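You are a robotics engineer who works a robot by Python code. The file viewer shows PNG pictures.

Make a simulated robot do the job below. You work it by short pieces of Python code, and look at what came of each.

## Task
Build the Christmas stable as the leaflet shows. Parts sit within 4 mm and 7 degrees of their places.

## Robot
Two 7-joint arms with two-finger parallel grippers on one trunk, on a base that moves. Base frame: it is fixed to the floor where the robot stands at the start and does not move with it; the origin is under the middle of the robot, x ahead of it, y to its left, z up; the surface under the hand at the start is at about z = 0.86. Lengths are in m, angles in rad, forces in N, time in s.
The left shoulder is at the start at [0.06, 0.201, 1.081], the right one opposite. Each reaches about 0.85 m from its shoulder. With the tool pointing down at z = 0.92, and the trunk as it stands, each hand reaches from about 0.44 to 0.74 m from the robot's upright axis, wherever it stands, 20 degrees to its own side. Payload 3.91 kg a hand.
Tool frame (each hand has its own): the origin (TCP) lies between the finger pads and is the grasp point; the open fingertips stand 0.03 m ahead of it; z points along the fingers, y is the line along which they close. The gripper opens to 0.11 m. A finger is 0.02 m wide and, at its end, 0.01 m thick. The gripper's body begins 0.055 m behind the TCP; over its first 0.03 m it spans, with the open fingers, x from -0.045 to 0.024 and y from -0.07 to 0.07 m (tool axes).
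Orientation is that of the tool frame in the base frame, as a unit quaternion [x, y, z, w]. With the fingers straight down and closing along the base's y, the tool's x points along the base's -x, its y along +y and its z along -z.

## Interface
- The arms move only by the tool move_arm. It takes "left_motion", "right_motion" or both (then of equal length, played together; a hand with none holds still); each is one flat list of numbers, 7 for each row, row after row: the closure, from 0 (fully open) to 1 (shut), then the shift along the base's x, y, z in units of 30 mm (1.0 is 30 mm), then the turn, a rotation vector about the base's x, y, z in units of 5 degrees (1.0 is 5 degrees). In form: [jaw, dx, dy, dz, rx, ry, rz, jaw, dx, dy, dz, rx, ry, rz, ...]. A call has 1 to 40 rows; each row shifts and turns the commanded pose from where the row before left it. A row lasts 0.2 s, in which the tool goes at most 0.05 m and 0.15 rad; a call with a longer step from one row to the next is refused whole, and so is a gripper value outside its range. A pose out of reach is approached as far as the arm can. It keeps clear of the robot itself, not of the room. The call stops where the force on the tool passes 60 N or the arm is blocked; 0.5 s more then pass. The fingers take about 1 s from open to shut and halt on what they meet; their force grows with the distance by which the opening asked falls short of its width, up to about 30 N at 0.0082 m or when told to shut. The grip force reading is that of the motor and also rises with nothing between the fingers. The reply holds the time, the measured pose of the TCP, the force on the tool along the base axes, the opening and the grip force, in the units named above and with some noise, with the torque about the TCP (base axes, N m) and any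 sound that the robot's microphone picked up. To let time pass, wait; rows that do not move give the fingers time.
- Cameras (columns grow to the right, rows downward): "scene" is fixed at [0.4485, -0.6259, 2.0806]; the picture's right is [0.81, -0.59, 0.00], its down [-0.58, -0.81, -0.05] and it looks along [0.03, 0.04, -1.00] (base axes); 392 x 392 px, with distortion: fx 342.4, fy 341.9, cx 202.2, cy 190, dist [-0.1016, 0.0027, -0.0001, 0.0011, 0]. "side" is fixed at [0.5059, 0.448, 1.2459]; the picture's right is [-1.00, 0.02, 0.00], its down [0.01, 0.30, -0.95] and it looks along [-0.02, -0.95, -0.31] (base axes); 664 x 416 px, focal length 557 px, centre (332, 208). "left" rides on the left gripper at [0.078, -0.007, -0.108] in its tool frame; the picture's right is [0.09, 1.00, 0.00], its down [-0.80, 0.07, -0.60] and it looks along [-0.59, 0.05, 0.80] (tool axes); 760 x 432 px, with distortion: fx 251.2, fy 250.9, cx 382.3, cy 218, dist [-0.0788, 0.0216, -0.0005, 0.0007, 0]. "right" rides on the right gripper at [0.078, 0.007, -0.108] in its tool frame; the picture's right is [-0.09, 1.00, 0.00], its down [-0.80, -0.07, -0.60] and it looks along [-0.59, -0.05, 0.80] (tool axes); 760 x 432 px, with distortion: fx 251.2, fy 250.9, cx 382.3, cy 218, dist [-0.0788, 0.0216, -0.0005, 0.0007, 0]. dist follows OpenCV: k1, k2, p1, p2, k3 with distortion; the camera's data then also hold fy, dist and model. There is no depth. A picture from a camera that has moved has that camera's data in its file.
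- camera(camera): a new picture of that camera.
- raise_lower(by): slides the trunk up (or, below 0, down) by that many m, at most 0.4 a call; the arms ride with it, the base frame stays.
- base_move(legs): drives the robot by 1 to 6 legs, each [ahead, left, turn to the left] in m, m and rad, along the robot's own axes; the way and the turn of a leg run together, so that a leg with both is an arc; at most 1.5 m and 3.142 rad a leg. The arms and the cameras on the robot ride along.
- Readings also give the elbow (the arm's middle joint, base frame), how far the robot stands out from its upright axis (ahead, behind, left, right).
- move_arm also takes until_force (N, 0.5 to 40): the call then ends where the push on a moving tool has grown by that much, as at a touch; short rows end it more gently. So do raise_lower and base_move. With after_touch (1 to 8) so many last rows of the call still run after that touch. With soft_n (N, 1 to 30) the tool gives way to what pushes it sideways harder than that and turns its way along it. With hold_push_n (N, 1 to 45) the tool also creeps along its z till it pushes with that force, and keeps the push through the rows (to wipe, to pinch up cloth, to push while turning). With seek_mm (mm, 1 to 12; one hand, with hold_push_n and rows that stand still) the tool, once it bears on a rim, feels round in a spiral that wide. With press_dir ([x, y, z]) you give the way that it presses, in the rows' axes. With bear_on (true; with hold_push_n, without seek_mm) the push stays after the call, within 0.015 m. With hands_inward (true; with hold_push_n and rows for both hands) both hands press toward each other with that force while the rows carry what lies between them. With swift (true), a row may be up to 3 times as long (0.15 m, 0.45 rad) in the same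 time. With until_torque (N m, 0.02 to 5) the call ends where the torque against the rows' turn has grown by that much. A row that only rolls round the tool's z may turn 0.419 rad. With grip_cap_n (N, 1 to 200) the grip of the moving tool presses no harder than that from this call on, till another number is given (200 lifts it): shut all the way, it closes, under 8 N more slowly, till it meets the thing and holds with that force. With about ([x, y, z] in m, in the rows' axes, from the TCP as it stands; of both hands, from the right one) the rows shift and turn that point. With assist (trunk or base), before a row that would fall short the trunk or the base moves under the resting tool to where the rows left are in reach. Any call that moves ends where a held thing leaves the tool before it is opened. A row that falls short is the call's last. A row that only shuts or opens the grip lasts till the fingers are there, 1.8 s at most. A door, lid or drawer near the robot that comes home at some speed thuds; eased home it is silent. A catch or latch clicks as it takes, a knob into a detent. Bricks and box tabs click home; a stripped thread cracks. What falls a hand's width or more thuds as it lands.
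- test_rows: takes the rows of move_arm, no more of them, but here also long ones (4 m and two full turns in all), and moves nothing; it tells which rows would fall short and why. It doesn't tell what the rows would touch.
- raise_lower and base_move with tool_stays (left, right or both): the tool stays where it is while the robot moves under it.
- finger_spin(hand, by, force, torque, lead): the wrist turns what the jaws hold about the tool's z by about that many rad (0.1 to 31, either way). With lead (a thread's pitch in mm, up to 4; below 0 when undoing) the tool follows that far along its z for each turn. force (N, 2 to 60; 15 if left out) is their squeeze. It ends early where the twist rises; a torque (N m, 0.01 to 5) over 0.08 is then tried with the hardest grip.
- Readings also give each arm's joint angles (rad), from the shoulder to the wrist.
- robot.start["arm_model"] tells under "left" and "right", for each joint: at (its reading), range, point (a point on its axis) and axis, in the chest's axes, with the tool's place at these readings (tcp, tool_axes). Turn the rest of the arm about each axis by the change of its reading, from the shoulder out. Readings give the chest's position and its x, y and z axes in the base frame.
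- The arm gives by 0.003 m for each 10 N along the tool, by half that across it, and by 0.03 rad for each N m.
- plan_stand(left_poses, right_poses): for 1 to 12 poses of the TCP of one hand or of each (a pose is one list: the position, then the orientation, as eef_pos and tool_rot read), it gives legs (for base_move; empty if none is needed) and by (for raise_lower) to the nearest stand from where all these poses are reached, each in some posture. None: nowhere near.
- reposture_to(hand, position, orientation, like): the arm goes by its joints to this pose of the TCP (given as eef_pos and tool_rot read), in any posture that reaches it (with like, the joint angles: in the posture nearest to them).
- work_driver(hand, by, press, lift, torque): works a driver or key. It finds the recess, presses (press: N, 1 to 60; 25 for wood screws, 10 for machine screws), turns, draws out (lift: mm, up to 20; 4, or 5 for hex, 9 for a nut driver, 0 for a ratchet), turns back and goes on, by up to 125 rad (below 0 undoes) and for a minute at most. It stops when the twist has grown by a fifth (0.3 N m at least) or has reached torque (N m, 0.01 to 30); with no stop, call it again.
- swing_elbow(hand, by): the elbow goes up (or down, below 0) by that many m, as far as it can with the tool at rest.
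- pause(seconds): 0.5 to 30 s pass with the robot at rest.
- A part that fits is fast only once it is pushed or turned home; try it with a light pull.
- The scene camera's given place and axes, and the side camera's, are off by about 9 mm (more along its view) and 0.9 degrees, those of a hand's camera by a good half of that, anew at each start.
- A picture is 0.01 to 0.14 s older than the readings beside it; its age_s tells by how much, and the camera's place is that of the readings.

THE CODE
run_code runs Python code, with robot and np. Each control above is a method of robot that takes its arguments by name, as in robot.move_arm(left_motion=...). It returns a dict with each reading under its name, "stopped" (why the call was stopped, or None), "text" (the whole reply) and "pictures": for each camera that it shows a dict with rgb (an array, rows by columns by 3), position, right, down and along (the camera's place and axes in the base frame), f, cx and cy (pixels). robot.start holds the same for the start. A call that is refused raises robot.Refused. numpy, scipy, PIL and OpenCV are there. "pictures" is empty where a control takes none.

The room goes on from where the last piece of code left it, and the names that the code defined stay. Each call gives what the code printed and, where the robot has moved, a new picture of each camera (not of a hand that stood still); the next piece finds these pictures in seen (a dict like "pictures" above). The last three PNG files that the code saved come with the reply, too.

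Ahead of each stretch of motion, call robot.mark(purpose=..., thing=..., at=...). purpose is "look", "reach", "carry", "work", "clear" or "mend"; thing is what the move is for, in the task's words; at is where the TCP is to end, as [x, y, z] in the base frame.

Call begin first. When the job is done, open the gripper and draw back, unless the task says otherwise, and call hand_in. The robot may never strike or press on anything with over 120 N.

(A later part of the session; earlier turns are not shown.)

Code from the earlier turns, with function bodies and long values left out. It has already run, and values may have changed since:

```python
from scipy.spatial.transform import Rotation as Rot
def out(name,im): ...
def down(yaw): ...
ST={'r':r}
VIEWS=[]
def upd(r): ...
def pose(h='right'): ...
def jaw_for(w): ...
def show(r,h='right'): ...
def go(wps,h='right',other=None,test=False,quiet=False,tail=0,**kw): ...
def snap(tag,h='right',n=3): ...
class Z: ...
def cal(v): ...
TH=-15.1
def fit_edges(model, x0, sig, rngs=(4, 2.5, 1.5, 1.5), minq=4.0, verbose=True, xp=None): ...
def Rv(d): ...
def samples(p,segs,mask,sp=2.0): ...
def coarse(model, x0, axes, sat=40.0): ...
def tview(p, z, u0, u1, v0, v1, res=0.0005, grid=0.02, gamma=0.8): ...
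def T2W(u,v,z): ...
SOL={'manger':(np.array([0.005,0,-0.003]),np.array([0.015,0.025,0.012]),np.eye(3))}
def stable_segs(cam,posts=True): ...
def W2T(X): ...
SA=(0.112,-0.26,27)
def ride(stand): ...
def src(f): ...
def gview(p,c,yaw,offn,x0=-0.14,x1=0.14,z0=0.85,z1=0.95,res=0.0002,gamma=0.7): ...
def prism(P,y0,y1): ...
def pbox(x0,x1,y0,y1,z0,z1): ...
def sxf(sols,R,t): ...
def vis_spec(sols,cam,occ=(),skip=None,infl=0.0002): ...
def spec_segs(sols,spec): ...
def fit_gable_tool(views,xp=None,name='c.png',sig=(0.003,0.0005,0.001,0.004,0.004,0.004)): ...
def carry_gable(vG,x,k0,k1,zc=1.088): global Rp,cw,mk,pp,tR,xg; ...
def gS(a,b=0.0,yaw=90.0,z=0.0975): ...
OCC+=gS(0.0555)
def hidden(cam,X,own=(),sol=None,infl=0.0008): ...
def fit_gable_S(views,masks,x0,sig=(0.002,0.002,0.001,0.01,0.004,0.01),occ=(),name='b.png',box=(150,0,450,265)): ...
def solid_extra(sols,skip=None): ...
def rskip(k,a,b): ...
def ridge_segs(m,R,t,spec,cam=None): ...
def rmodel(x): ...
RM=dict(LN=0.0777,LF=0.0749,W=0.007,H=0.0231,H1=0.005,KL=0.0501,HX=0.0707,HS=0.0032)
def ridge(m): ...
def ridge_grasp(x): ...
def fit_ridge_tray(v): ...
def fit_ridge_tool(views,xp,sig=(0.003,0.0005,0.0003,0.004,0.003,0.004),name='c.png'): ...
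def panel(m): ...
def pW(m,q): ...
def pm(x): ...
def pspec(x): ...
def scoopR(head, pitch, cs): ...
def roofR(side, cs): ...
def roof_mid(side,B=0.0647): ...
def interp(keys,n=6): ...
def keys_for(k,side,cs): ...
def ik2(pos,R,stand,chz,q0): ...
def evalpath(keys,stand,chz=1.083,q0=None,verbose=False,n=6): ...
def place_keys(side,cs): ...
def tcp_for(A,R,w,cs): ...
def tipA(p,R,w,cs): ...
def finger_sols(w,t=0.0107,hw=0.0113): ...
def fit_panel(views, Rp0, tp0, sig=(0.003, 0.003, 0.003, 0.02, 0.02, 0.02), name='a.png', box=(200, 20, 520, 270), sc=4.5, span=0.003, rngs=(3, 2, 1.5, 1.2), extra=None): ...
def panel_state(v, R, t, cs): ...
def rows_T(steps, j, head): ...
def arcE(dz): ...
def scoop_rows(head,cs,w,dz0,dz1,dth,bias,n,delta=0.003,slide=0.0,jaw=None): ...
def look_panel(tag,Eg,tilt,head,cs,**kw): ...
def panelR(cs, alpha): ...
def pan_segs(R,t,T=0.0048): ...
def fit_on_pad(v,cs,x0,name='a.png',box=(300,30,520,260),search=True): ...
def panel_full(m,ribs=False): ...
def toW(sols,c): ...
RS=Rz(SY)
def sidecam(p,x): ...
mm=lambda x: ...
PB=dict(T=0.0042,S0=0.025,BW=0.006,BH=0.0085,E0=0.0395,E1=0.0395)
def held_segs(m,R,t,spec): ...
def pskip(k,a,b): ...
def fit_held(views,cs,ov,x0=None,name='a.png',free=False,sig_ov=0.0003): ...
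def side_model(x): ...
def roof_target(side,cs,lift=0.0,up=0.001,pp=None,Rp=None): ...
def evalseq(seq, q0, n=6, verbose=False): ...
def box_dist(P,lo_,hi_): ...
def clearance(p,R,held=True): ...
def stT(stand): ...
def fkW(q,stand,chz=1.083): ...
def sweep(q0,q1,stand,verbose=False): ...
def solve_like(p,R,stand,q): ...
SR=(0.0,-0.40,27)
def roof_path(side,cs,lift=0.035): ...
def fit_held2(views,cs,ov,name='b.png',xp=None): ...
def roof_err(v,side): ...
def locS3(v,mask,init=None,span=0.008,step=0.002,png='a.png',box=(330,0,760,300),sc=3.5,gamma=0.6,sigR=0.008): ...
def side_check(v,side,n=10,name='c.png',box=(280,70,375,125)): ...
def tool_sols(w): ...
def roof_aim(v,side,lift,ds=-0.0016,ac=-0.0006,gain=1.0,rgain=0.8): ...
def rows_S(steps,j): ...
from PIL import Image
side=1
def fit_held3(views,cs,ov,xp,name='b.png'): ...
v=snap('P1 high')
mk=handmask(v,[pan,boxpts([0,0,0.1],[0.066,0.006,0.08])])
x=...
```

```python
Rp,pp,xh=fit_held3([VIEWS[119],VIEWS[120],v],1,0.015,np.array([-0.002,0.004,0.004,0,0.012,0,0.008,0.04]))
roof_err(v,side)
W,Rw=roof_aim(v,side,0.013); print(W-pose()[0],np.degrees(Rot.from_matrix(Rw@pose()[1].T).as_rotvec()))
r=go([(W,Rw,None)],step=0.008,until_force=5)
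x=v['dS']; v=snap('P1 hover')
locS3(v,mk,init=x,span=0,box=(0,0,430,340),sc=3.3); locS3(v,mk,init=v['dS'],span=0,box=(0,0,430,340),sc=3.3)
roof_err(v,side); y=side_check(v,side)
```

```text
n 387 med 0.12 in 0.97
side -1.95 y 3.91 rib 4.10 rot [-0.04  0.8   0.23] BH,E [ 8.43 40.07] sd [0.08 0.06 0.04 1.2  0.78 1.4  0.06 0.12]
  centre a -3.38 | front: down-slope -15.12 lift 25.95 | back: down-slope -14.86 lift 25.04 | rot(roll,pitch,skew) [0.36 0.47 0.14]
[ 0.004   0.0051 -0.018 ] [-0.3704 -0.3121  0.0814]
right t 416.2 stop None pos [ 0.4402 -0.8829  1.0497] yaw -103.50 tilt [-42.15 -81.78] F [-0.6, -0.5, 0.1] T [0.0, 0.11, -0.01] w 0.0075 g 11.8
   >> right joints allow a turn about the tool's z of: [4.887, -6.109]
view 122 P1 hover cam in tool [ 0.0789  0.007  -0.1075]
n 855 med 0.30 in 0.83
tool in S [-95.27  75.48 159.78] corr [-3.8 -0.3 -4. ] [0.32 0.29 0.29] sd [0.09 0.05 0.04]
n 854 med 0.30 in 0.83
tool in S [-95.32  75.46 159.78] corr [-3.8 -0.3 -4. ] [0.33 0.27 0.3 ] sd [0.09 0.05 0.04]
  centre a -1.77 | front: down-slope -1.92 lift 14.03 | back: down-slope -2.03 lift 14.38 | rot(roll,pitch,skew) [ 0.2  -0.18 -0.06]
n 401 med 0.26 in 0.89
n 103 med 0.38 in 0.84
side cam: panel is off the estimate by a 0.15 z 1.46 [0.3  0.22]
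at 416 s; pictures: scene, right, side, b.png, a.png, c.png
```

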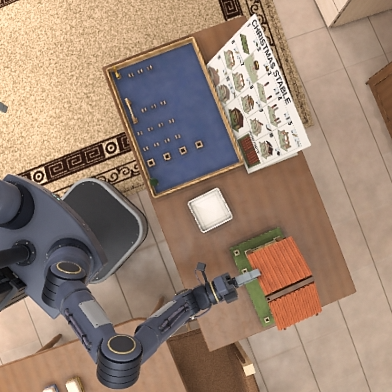

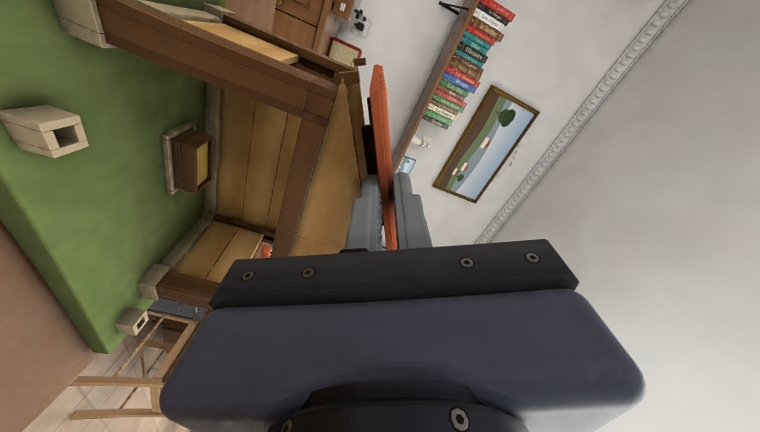

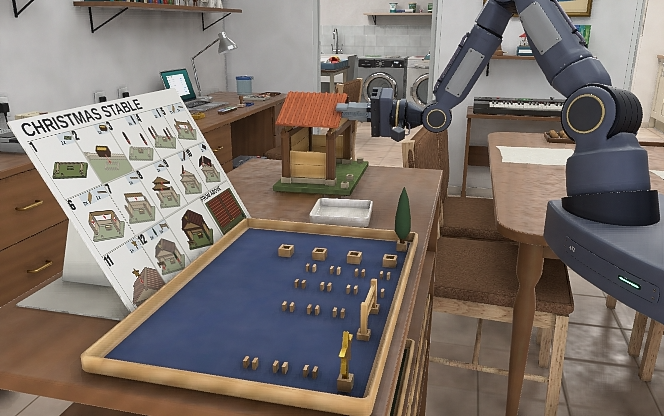

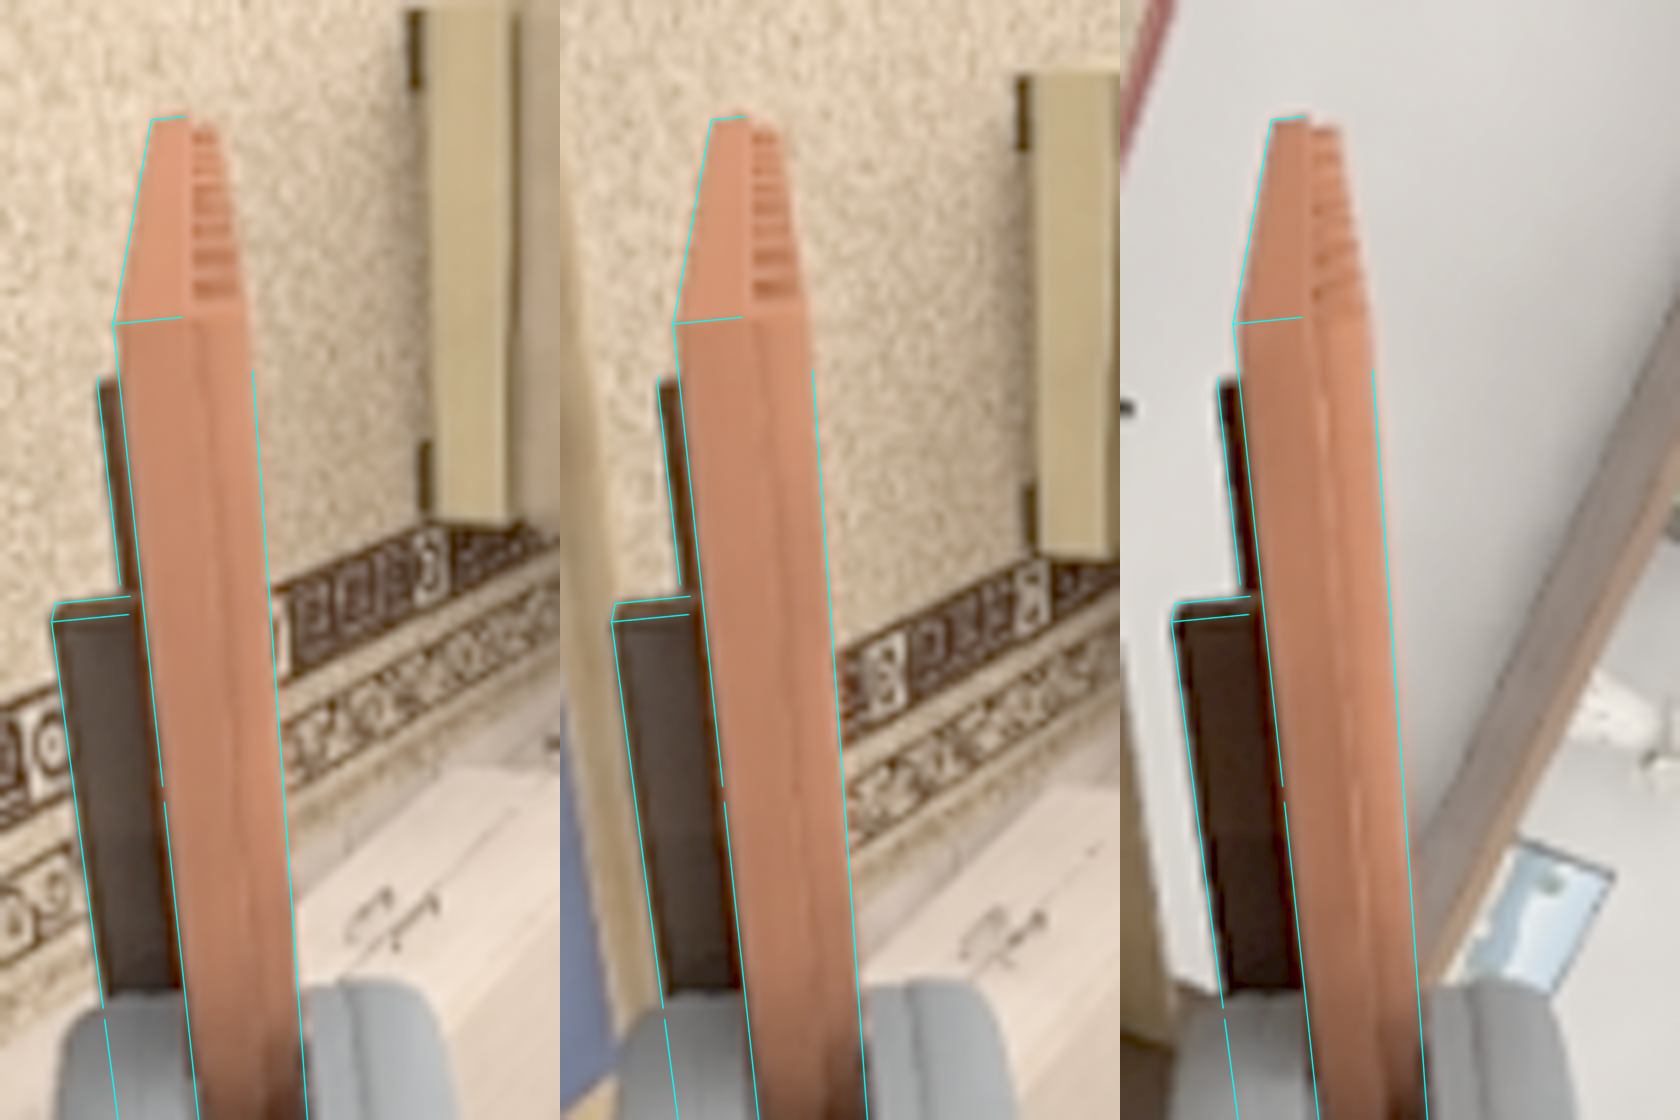

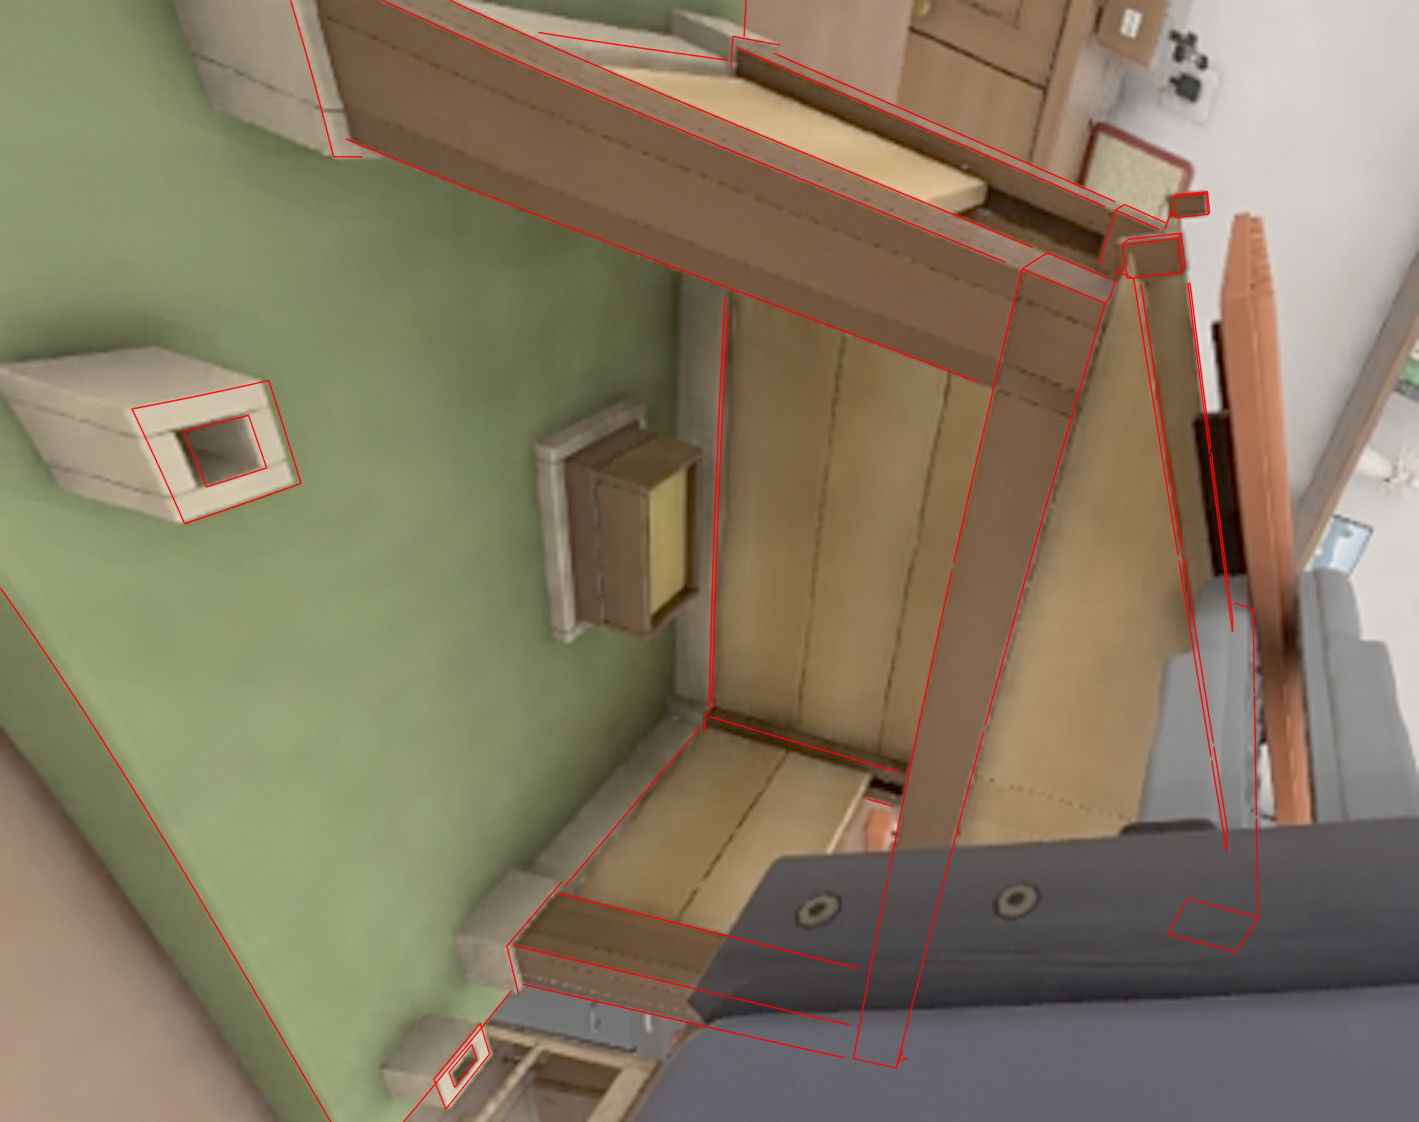

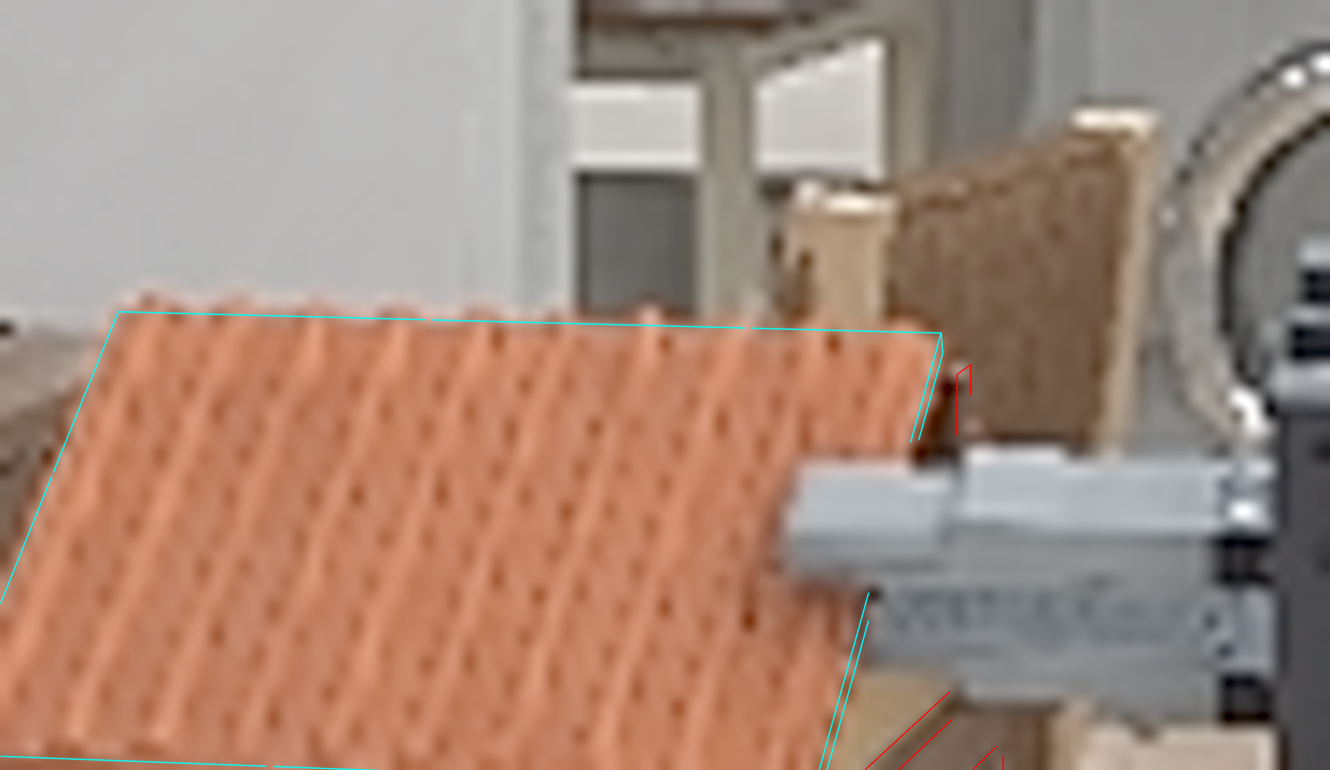

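```python
m,e,n=roof_mid(side); A_=np.array([1.,0,0])
steps=[A_*0.0012+e*0.0003-n*0.002]+[-n*0.0025]*3+[-n*0.0015]*2+[-n*0.001]*5
r=upd(robot.move_arm(right_motion=rows_S(steps,1.0),until_force=3.2)); show(r)
x=v['dS']; v=snap('P1 down')
locS3(v,mk,init=x,span=0,box=(0,0,430,340),sc=3.3); locS3(v,mk,init=v['dS'],span=0,box=(0,0,430,340),sc=3.3)
roof_err(v,side); y=side_check(v,side,box=(270,80,365,140))
Image.fromarray(v['rgb'][40:260,320:440]).resize((660,1210),Image.LANCZOS).save('b.png')
```

```text
right t 418.8 stop stopped in row 11 (right hand): the force on the tool changed by as much as was asked; the commanded pose now lies on the row's line, as far along as the tool got pos [ 0.4419 -0.8874  1.0357] yaw -103.50 tilt [-42.11 -82.09] F [0.1, 0.7, 1.1] T [0.01, 0.0, 0.04] w 0.0075 g 12.0
   >> right joints allow a turn about the tool's z of: [4.887, -6.109]
   >> stopped in row 11 (right hand): the force on the tool changed by as much as was asked; the commanded pose now lies on the row's line, as far along as the tool got
view 123 P1 down cam in tool [ 0.0767  0.0077 -0.1081]
n 719 med 0.21 in 0.86
tool in S [-92.68  69.91 147.3 ] corr [-3.5 -1.  -3.2] [0.32 0.64 0.24] sd [0.08 0.05 0.04]
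n 719 med 0.21 in 0.86
tool in S [-92.68  69.91 147.3 ] corr [-3.5 -1.  -3.2] [0.32 0.64 0.24] sd [0.08 0.05 0.04]
  centre a 0.87 | front: down-slope -0.89 lift 0.26 | back: down-slope -0.78 lift 0.16 | rot(roll,pitch,skew) [0.23 0.05 0.05]
n 432 med 0.25 in 0.87
n 95 med 0.30 in 0.87
side cam: panel is off the estimate by a 0.04 z 2.16 [0.29 0.22]
at 419 s; pictures: scene, right, side, a.png, c.png, b.png
```

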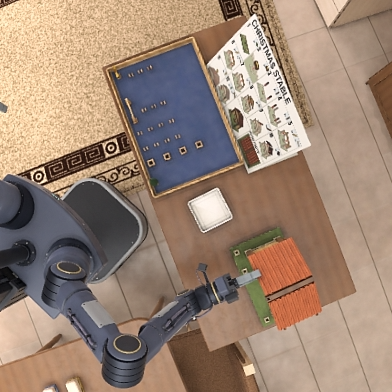

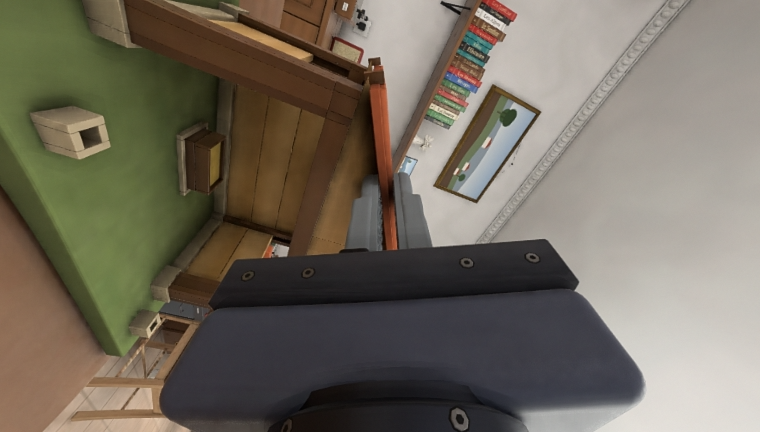

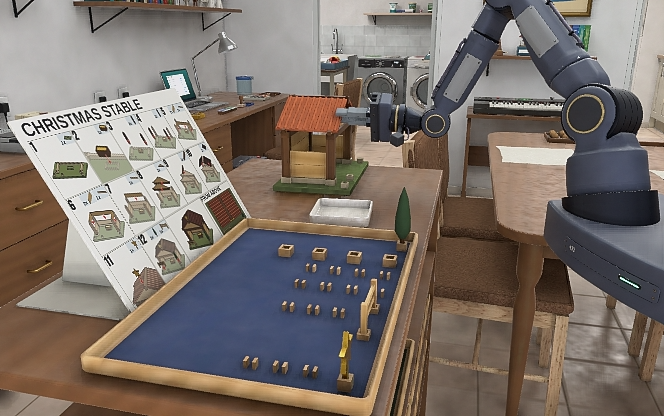

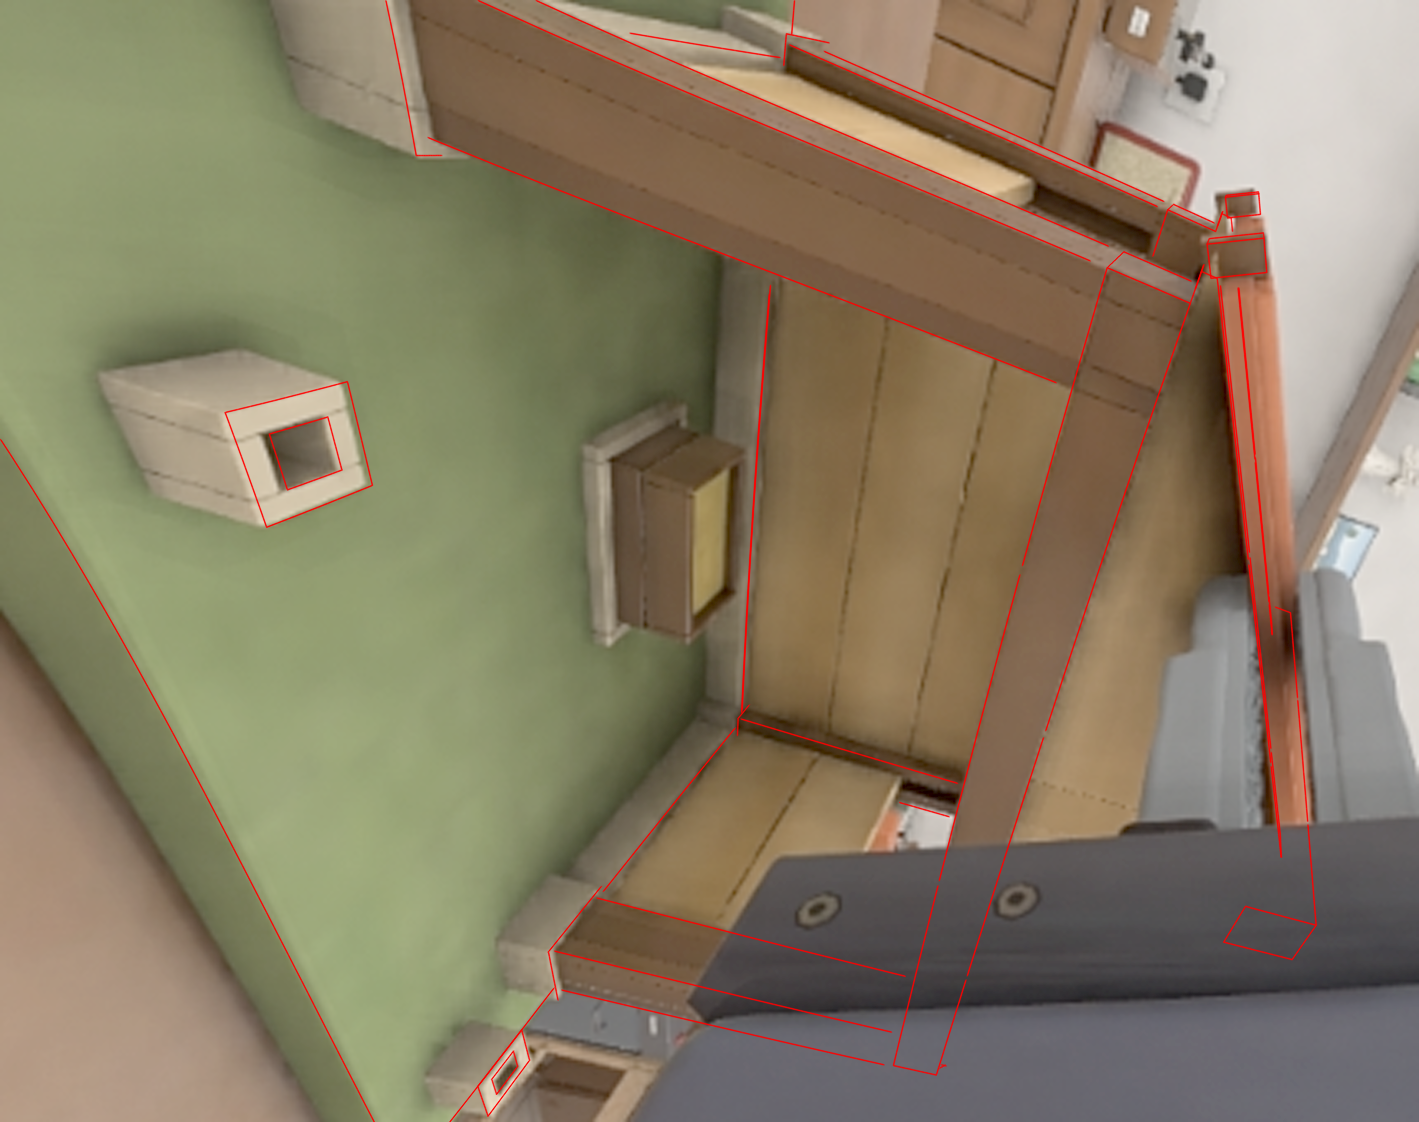

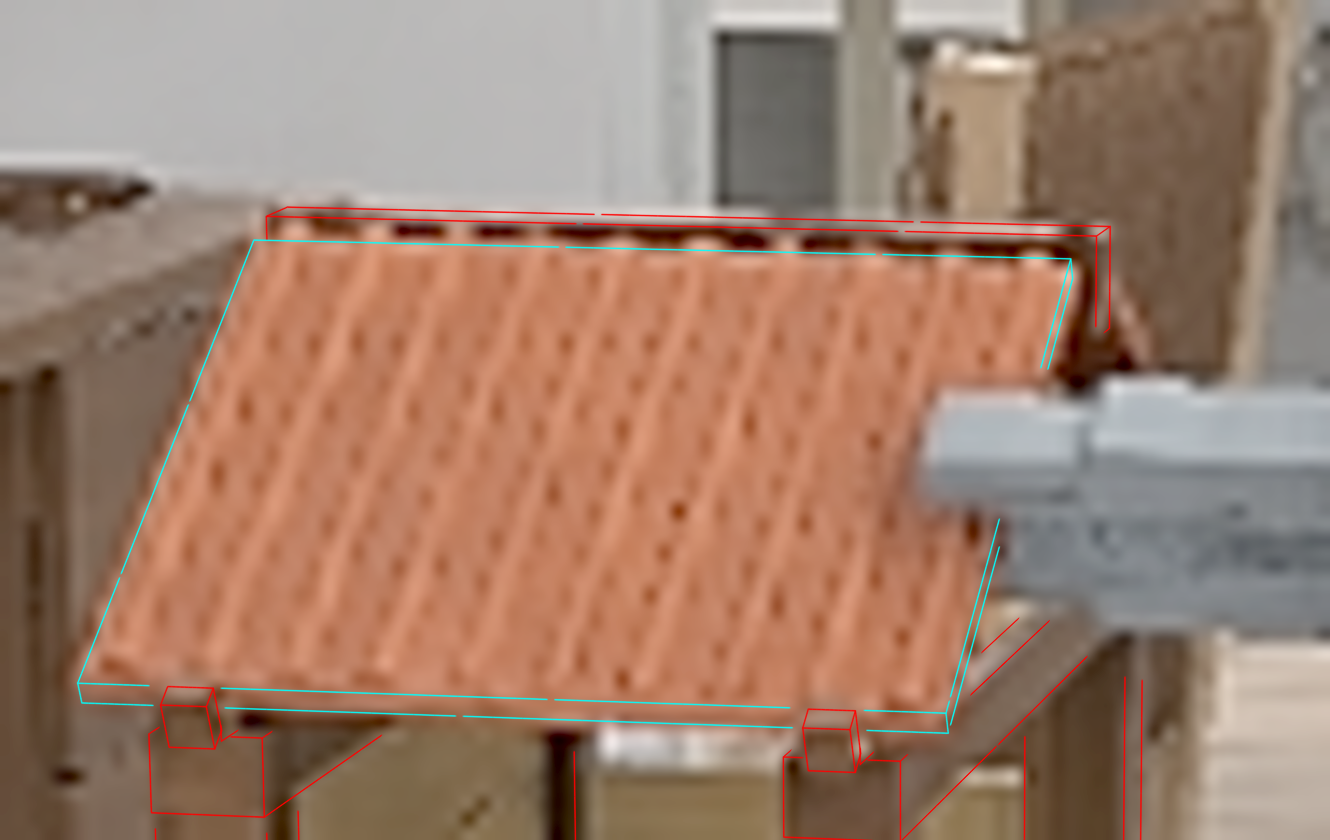

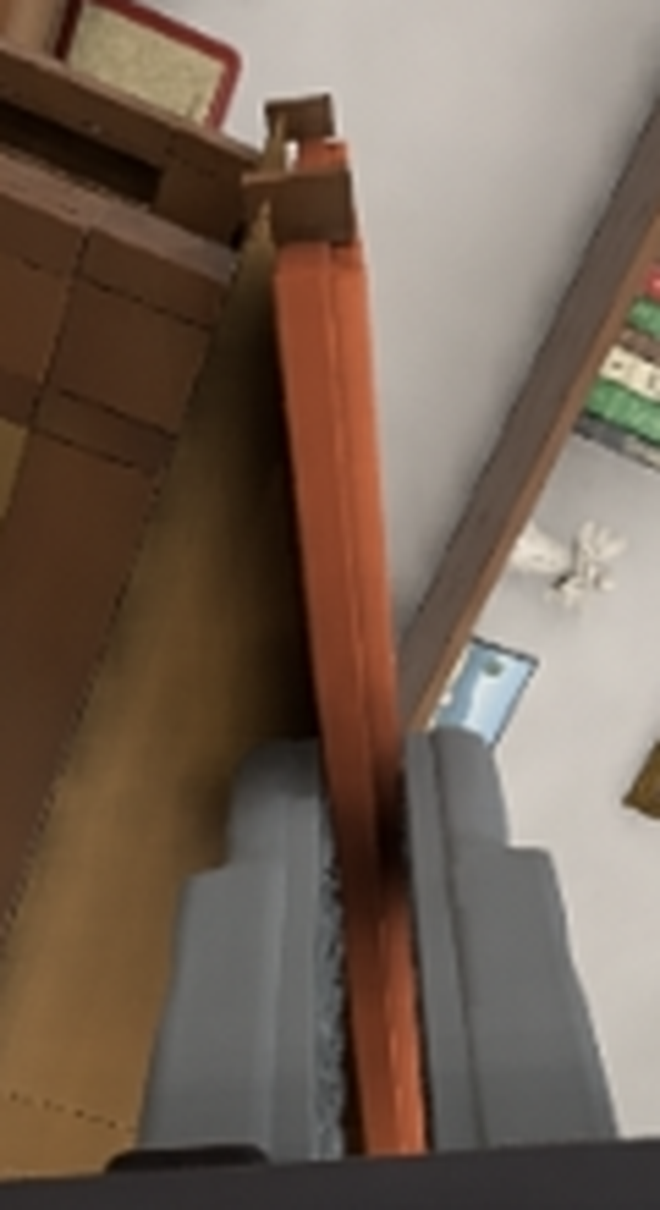

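```python
m1,e1,n1=roof_mid(1); tR1=np.c_[[1.,0,0],np.cross(n1,[1.,0,0]),n1]
P1S=sxf(panel_full(PB),tR1,m1+np.array([-0.075+0.0008,0,0])-e1*0.0005); OCC.extend(P1S)
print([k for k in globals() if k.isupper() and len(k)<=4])
print(RM if 'RM' in globals() else None)
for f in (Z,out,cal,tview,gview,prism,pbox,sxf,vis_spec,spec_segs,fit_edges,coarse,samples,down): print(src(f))
for i in (47,48,68,69): print(i,VIEWS[i]['tag'],np.round(W2T(VIEWS[i]['position']),3))
```

```text
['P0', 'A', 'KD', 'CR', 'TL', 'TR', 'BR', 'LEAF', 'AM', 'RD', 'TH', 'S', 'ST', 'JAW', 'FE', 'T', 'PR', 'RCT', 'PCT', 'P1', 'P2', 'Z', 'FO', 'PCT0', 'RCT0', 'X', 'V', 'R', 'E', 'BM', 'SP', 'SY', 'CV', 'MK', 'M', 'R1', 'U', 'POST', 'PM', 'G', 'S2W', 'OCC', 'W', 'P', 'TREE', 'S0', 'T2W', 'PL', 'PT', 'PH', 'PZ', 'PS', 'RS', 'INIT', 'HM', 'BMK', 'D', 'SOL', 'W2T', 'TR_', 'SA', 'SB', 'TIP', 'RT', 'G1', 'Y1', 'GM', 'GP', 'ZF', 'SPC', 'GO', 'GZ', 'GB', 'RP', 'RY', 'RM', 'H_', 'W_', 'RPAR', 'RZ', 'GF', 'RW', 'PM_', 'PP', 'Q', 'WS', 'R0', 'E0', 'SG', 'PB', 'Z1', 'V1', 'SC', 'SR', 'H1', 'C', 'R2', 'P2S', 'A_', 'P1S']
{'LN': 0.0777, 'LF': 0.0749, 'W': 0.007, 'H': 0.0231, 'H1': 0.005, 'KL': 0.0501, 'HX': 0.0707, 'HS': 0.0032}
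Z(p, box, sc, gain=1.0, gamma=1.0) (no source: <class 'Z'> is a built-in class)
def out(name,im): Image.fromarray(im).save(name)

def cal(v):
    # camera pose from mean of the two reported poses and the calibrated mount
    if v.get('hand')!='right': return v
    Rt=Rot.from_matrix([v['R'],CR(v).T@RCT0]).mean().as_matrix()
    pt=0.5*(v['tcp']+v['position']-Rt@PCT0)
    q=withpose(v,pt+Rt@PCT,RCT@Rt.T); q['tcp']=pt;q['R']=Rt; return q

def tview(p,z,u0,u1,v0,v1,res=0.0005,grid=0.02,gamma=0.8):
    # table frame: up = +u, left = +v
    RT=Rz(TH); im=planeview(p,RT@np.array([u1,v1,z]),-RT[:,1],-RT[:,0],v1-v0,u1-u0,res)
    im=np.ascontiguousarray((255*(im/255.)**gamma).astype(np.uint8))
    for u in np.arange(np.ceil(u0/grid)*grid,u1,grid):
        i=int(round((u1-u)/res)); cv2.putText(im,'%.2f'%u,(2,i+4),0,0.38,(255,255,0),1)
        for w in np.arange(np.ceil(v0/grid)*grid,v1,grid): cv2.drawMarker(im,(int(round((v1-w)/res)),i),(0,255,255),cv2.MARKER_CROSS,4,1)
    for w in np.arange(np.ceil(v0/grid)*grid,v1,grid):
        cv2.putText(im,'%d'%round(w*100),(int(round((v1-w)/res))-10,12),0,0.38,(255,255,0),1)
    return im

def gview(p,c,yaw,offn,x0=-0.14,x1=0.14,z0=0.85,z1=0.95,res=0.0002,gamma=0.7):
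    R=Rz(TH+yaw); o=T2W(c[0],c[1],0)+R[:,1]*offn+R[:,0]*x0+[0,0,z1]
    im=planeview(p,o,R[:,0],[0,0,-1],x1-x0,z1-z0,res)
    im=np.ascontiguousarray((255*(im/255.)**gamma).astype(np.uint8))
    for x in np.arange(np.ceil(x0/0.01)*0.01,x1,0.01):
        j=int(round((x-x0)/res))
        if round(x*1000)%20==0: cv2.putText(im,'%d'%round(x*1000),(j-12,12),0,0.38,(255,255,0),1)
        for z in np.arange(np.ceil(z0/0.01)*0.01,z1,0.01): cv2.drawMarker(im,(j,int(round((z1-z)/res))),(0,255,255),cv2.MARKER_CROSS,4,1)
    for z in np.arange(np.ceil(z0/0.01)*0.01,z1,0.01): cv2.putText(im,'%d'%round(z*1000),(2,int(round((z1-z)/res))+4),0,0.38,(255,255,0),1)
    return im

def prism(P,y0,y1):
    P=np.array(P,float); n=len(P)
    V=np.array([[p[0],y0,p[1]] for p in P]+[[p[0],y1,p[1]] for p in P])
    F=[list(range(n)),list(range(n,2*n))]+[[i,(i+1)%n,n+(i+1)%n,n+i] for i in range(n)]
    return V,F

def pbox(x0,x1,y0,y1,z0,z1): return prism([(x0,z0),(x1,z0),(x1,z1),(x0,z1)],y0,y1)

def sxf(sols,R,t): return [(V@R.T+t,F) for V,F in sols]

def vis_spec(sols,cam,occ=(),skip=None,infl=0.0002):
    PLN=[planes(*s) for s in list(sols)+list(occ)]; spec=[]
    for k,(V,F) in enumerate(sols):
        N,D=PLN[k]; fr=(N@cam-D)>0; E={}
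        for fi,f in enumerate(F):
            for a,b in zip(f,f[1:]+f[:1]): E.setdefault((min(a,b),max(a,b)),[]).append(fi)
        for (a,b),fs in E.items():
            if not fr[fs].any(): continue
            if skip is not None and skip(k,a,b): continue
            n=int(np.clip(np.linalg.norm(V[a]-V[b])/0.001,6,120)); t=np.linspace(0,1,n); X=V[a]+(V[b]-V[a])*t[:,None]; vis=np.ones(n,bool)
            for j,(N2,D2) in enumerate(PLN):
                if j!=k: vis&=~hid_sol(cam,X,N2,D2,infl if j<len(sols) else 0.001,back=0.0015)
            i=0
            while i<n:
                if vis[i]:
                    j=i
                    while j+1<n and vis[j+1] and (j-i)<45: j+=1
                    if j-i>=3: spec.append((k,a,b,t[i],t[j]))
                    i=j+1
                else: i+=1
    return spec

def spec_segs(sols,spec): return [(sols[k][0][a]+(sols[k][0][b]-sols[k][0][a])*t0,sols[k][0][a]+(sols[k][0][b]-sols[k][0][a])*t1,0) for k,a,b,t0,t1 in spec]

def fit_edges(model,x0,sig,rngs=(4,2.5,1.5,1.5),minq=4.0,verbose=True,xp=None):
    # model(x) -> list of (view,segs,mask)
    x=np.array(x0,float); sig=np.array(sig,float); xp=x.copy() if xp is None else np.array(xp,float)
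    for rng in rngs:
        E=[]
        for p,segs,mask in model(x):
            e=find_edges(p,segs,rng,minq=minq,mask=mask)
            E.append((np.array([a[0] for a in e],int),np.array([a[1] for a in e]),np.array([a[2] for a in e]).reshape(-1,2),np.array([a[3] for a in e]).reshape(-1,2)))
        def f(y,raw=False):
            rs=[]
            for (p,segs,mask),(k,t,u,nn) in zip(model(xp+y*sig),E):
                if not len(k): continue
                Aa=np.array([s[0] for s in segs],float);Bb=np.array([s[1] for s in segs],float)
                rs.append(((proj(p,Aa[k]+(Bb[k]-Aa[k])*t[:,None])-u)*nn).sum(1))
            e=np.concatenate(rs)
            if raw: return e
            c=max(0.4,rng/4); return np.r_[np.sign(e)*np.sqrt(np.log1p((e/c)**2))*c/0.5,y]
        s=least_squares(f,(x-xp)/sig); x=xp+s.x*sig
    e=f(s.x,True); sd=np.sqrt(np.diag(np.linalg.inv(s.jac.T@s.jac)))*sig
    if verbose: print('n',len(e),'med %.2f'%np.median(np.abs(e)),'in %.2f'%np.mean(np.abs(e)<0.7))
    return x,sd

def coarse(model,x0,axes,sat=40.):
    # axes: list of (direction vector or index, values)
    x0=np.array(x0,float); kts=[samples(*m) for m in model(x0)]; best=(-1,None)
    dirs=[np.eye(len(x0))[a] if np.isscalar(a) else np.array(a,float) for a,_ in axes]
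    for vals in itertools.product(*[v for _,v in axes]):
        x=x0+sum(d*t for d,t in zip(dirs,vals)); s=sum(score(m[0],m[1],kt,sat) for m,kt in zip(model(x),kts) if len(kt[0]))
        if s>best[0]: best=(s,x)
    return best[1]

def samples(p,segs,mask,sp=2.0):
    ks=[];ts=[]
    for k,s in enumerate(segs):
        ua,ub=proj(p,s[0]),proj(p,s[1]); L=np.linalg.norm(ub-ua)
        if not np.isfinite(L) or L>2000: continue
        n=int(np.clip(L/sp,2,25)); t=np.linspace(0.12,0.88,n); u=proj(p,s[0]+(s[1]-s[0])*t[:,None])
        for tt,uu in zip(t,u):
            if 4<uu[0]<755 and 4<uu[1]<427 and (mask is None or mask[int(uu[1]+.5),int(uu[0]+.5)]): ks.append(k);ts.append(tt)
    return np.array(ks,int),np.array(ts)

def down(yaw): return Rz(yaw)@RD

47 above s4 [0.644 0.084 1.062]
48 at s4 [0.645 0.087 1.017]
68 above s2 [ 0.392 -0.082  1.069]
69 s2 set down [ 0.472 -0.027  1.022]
at 419 s; pictures: none, as the robot has not moved
```

```python
ims=[gview(cal(VIEWS[i]),(0.487,0.052),90,0,-0.035,0.035,0.855,0.945,res=0.00015) for i in (47,48,68)]
out('a.png',np.hstack(ims))
ims=[gview(cal(VIEWS[i]),(0.487,-0.09),90,0,-0.06,0.06,0.855,0.925,res=0.00017) for i in (54,61,68,104)]
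out('b.png',np.vstack([np.hstack(ims[:2]),np.hstack(ims[2:])]))
print([(i,VIEWS[i]['tag'],np.round(W2T(VIEWS[i]['position']),2)) for i in (5,54,61,68,69,70,71,72,77,78,79,103,104,105,18,28,109)])
```

```text
[(5, 'at manger', array([ 0.49, -0.08,  1.01])), (54, 'above l2', array([ 0.52, -0.13,  1.06])), (61, 'above s3', array([ 0.49, -0.06,  1.08])), (68, 'above s2', array([ 0.39, -0.08,  1.07])), (69, 's2 set down', array([ 0.47, -0.03,  1.02])), (70, 'above s2', array([ 0.54, -0.12,  1.07])), (71, 'at s2', array([ 0.54, -0.12,  1.02])), (72, 's2 gripped', array([ 0.54, -0.12,  1.02])), (77, 'above l3', array([ 0.59, -0.13,  1.06])), (78, 'at l3', array([ 0.6 , -0.13,  1.02])), (79, 'l3 gripped', array([ 0.59, -0.13,  1.02])), (103, 'before P2', array([ 0.61, -0.22,  1.03])), (104, 'P2 floor', array([ 0.62, -0.22,  1.01])), (105, 'P2 pushed', array([ 0.63, -0.22,  1.01])), (18, 'above post3', array([ 0.61, -0.21,  1.14])), (28, 'above post2', array([ 0.54, -0.37,  1.14])), (109, 'P2 carried', array([ 0.41, -0.37,  1.16]))]
at 419 s; pictures: a.png, b.png
```

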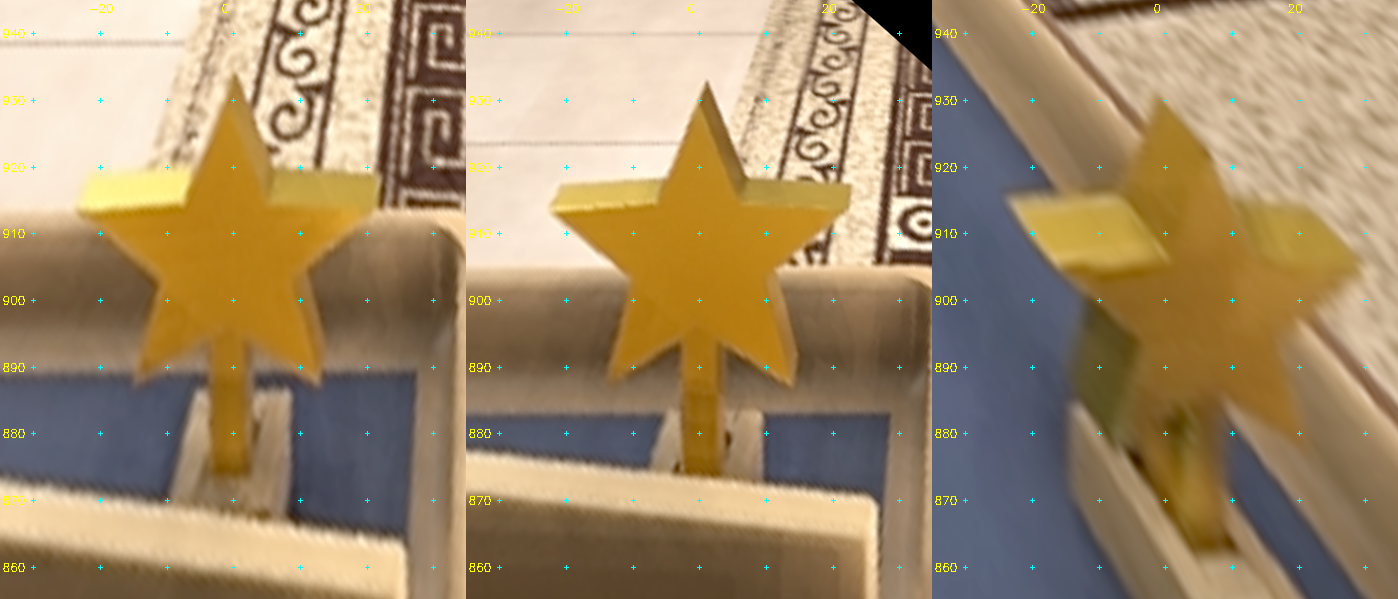

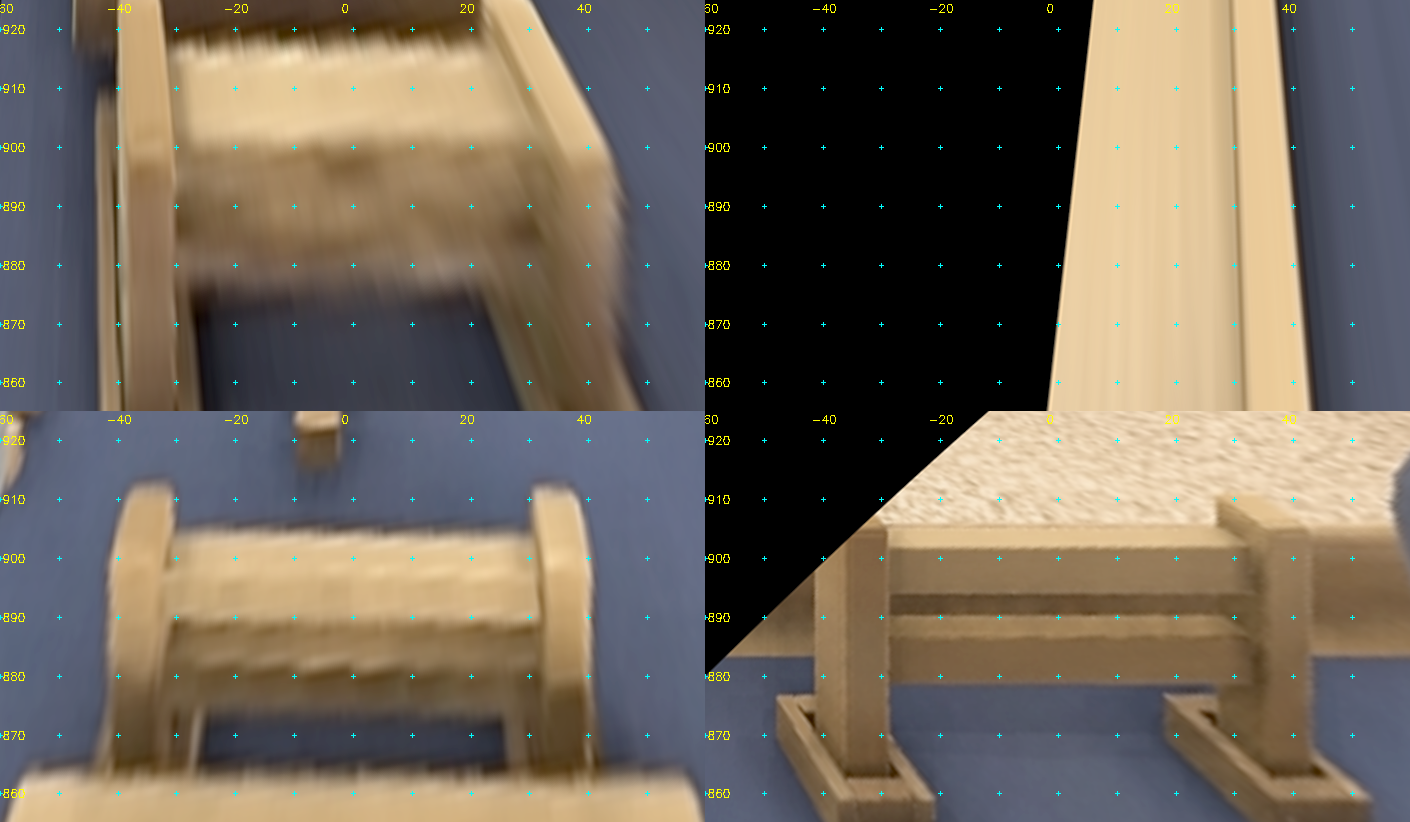

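```python
p,R=pose(); a_=RS[:,0]; q0=ST['r']['right_joint angles']
star=T2W(0.487,0.052,0)
Rm1=Rv(Rot.from_matrix(R@scoopR(TH,32,1).T).as_rotvec()*0.65)@scoopR(TH,32,1)
pull=[(p-a_*0.042,R,jaw_for(0.018)),(p-a_*0.06+[0,0,0.055],R,jaw_for(0.025))]
for yaw in (TH-90,TH+90):
    Rd=down(yaw); gs=star+[0,0,1.03]-ride(SA)
    print(yaw,'x',np.round(Rd[:,0],2),W2T(gs))
    for nm,mid in [('rev',[(T2W(0.635,-0.72,1.15),Rm1,None),(T2W(0.62,-0.53,1.125),scoopR(TH,32,1),None),(T2W(0.52,-0.33,1.09),scoopR(TH,72,1),None)]),
                   ('dir',[(T2W(0.60,-0.62,1.13),scoopR(TH,25,1),None)])]:
        w=pull+mid+[(gs,Rd,None)]
        t=go(w,test=True,blend=0.05)
        e,m,d,Q=evalseq([(SR,[(x[0],x[1]) for x in w])],q0,n=8); print('  ',nm,round(e,4),np.round(m,2),round(d,2),np.round(Q[-1],2))
```

```text
-105.1 x [0.26 0.97 0.  ] [ 0.3731 -0.0852  1.03  ]
25 rows: every row is in reach
   rev 0.0001 [1.13 1.04 1.96 0.54 0.47 0.59 1.41] 0.37 [-0.39  1.02  0.6   1.16  2.39 -1.42 -0.04]
25 rows: every row is in reach
   dir 0.0003 [1.13 1.01 1.88 0.45 0.54 0.56 1.57] 1.17 [-0.35  1.04  0.69  1.16  2.32 -1.45 -0.01]
74.9 x [-0.26 -0.97  0.  ] [ 0.3731 -0.0852  1.03  ]
Traceback (most recent call last):
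  File "code177", line 12, in <module>
    t=go(w,test=True,blend=0.05)
  File "code7", line 62, in go
    t=robot.test_rows(**args); print(len(rows),'rows:',t['text']); return t
Refused: motion must be a list of 7 to 280 entries
at 419 s; pictures: scene, side
```

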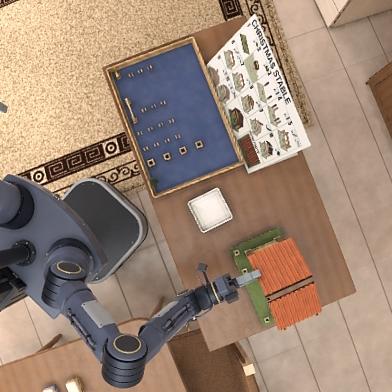

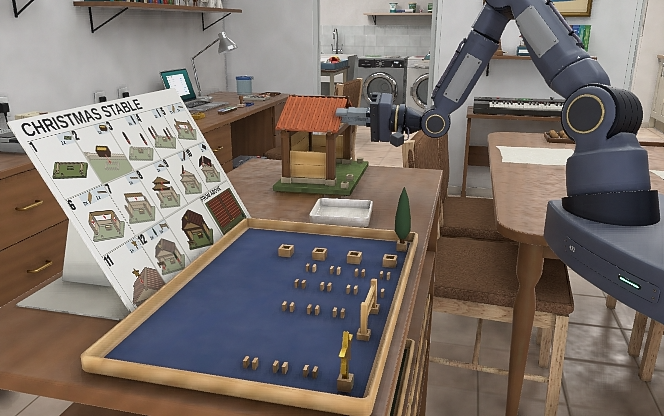

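```python
Rd=down(TH+90); gs=star+[0,0,1.03]-ride(SA)
cands={'a':[(T2W(0.635,-0.72,1.15),Rm1,None),(T2W(0.62,-0.50,1.12),scoopR(TH+25,38,1),None),(T2W(0.53,-0.30,1.09),scoopR(TH+100,62,1),None)],
       'b':[(T2W(0.635,-0.72,1.15),Rm1,None),(T2W(0.655,-0.53,1.125),scoopR(TH,32,1),None),(T2W(0.56,-0.28,1.10),scoopR(TH+90,50,1),None)],
       'c':[(T2W(0.62,-0.68,1.14),Rm1,None),(T2W(0.58,-0.40,1.11),scoopR(TH+60,42,1),None)]}
for nm,mid in cands.items():
    w=pull+mid+[(gs,Rd,None)]
    try: t=go(w,test=True,blend=0.05,rstep=0.135)
    except Exception as e: print(e)
    e,m,d,Q=evalseq([(SR,[(x[0],x[1]) for x in w])],q0,n=8); print('  ',nm,round(e,4),np.round(m,2),round(d,2),np.round(Q[-1],2))
    C=np.array([clearance(pi,Ri,False) for pi,Ri in interp([(x[0],x[1]) for x in w[1:]],8)]); print('   clear',np.round(C.min(0),3))
```

```text
33 rows: right hand would fall short: row 20, 21, 22, 23, 24, 25, 26, 27, 28, 29, 30, 31, 32, 33 (row 20: joint 1 at its end (1 is at the shoulder); short by 0.011 m and 0.07 rad; another posture of the arm reaches the last pose; with assist the robot looks for a place from which the rows are in reach)
   a 0.0126 [1.05 0.81 0.73 0.54 0.48 0.4  0.05] 1.76 [-1.2   1.25 -1.17  1.16 -2.38 -1.42  2.26]
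   clear [0.242 0.064 0.102 0.117]
36 rows: every row is in reach
   b 0.0014 [1.13 0.62 1.07 0.54 0.42 0.12 0.05] 0.64 [-0.13  1.44  1.49  1.17  1.63 -1.89 -2.95]
   clear [0.218 0.064 0.115 0.117]
31 rows: every row is in reach
   c 0.0007 [1.06 0.83 1.05 0.51 0.45 0.6  0.05] 1.31 [-1.19  1.23 -1.14  1.16 -2.41 -1.41  2.28]
   clear [0.266 0.064 0.1   0.117]
at 419 s; pictures: scene, side
```

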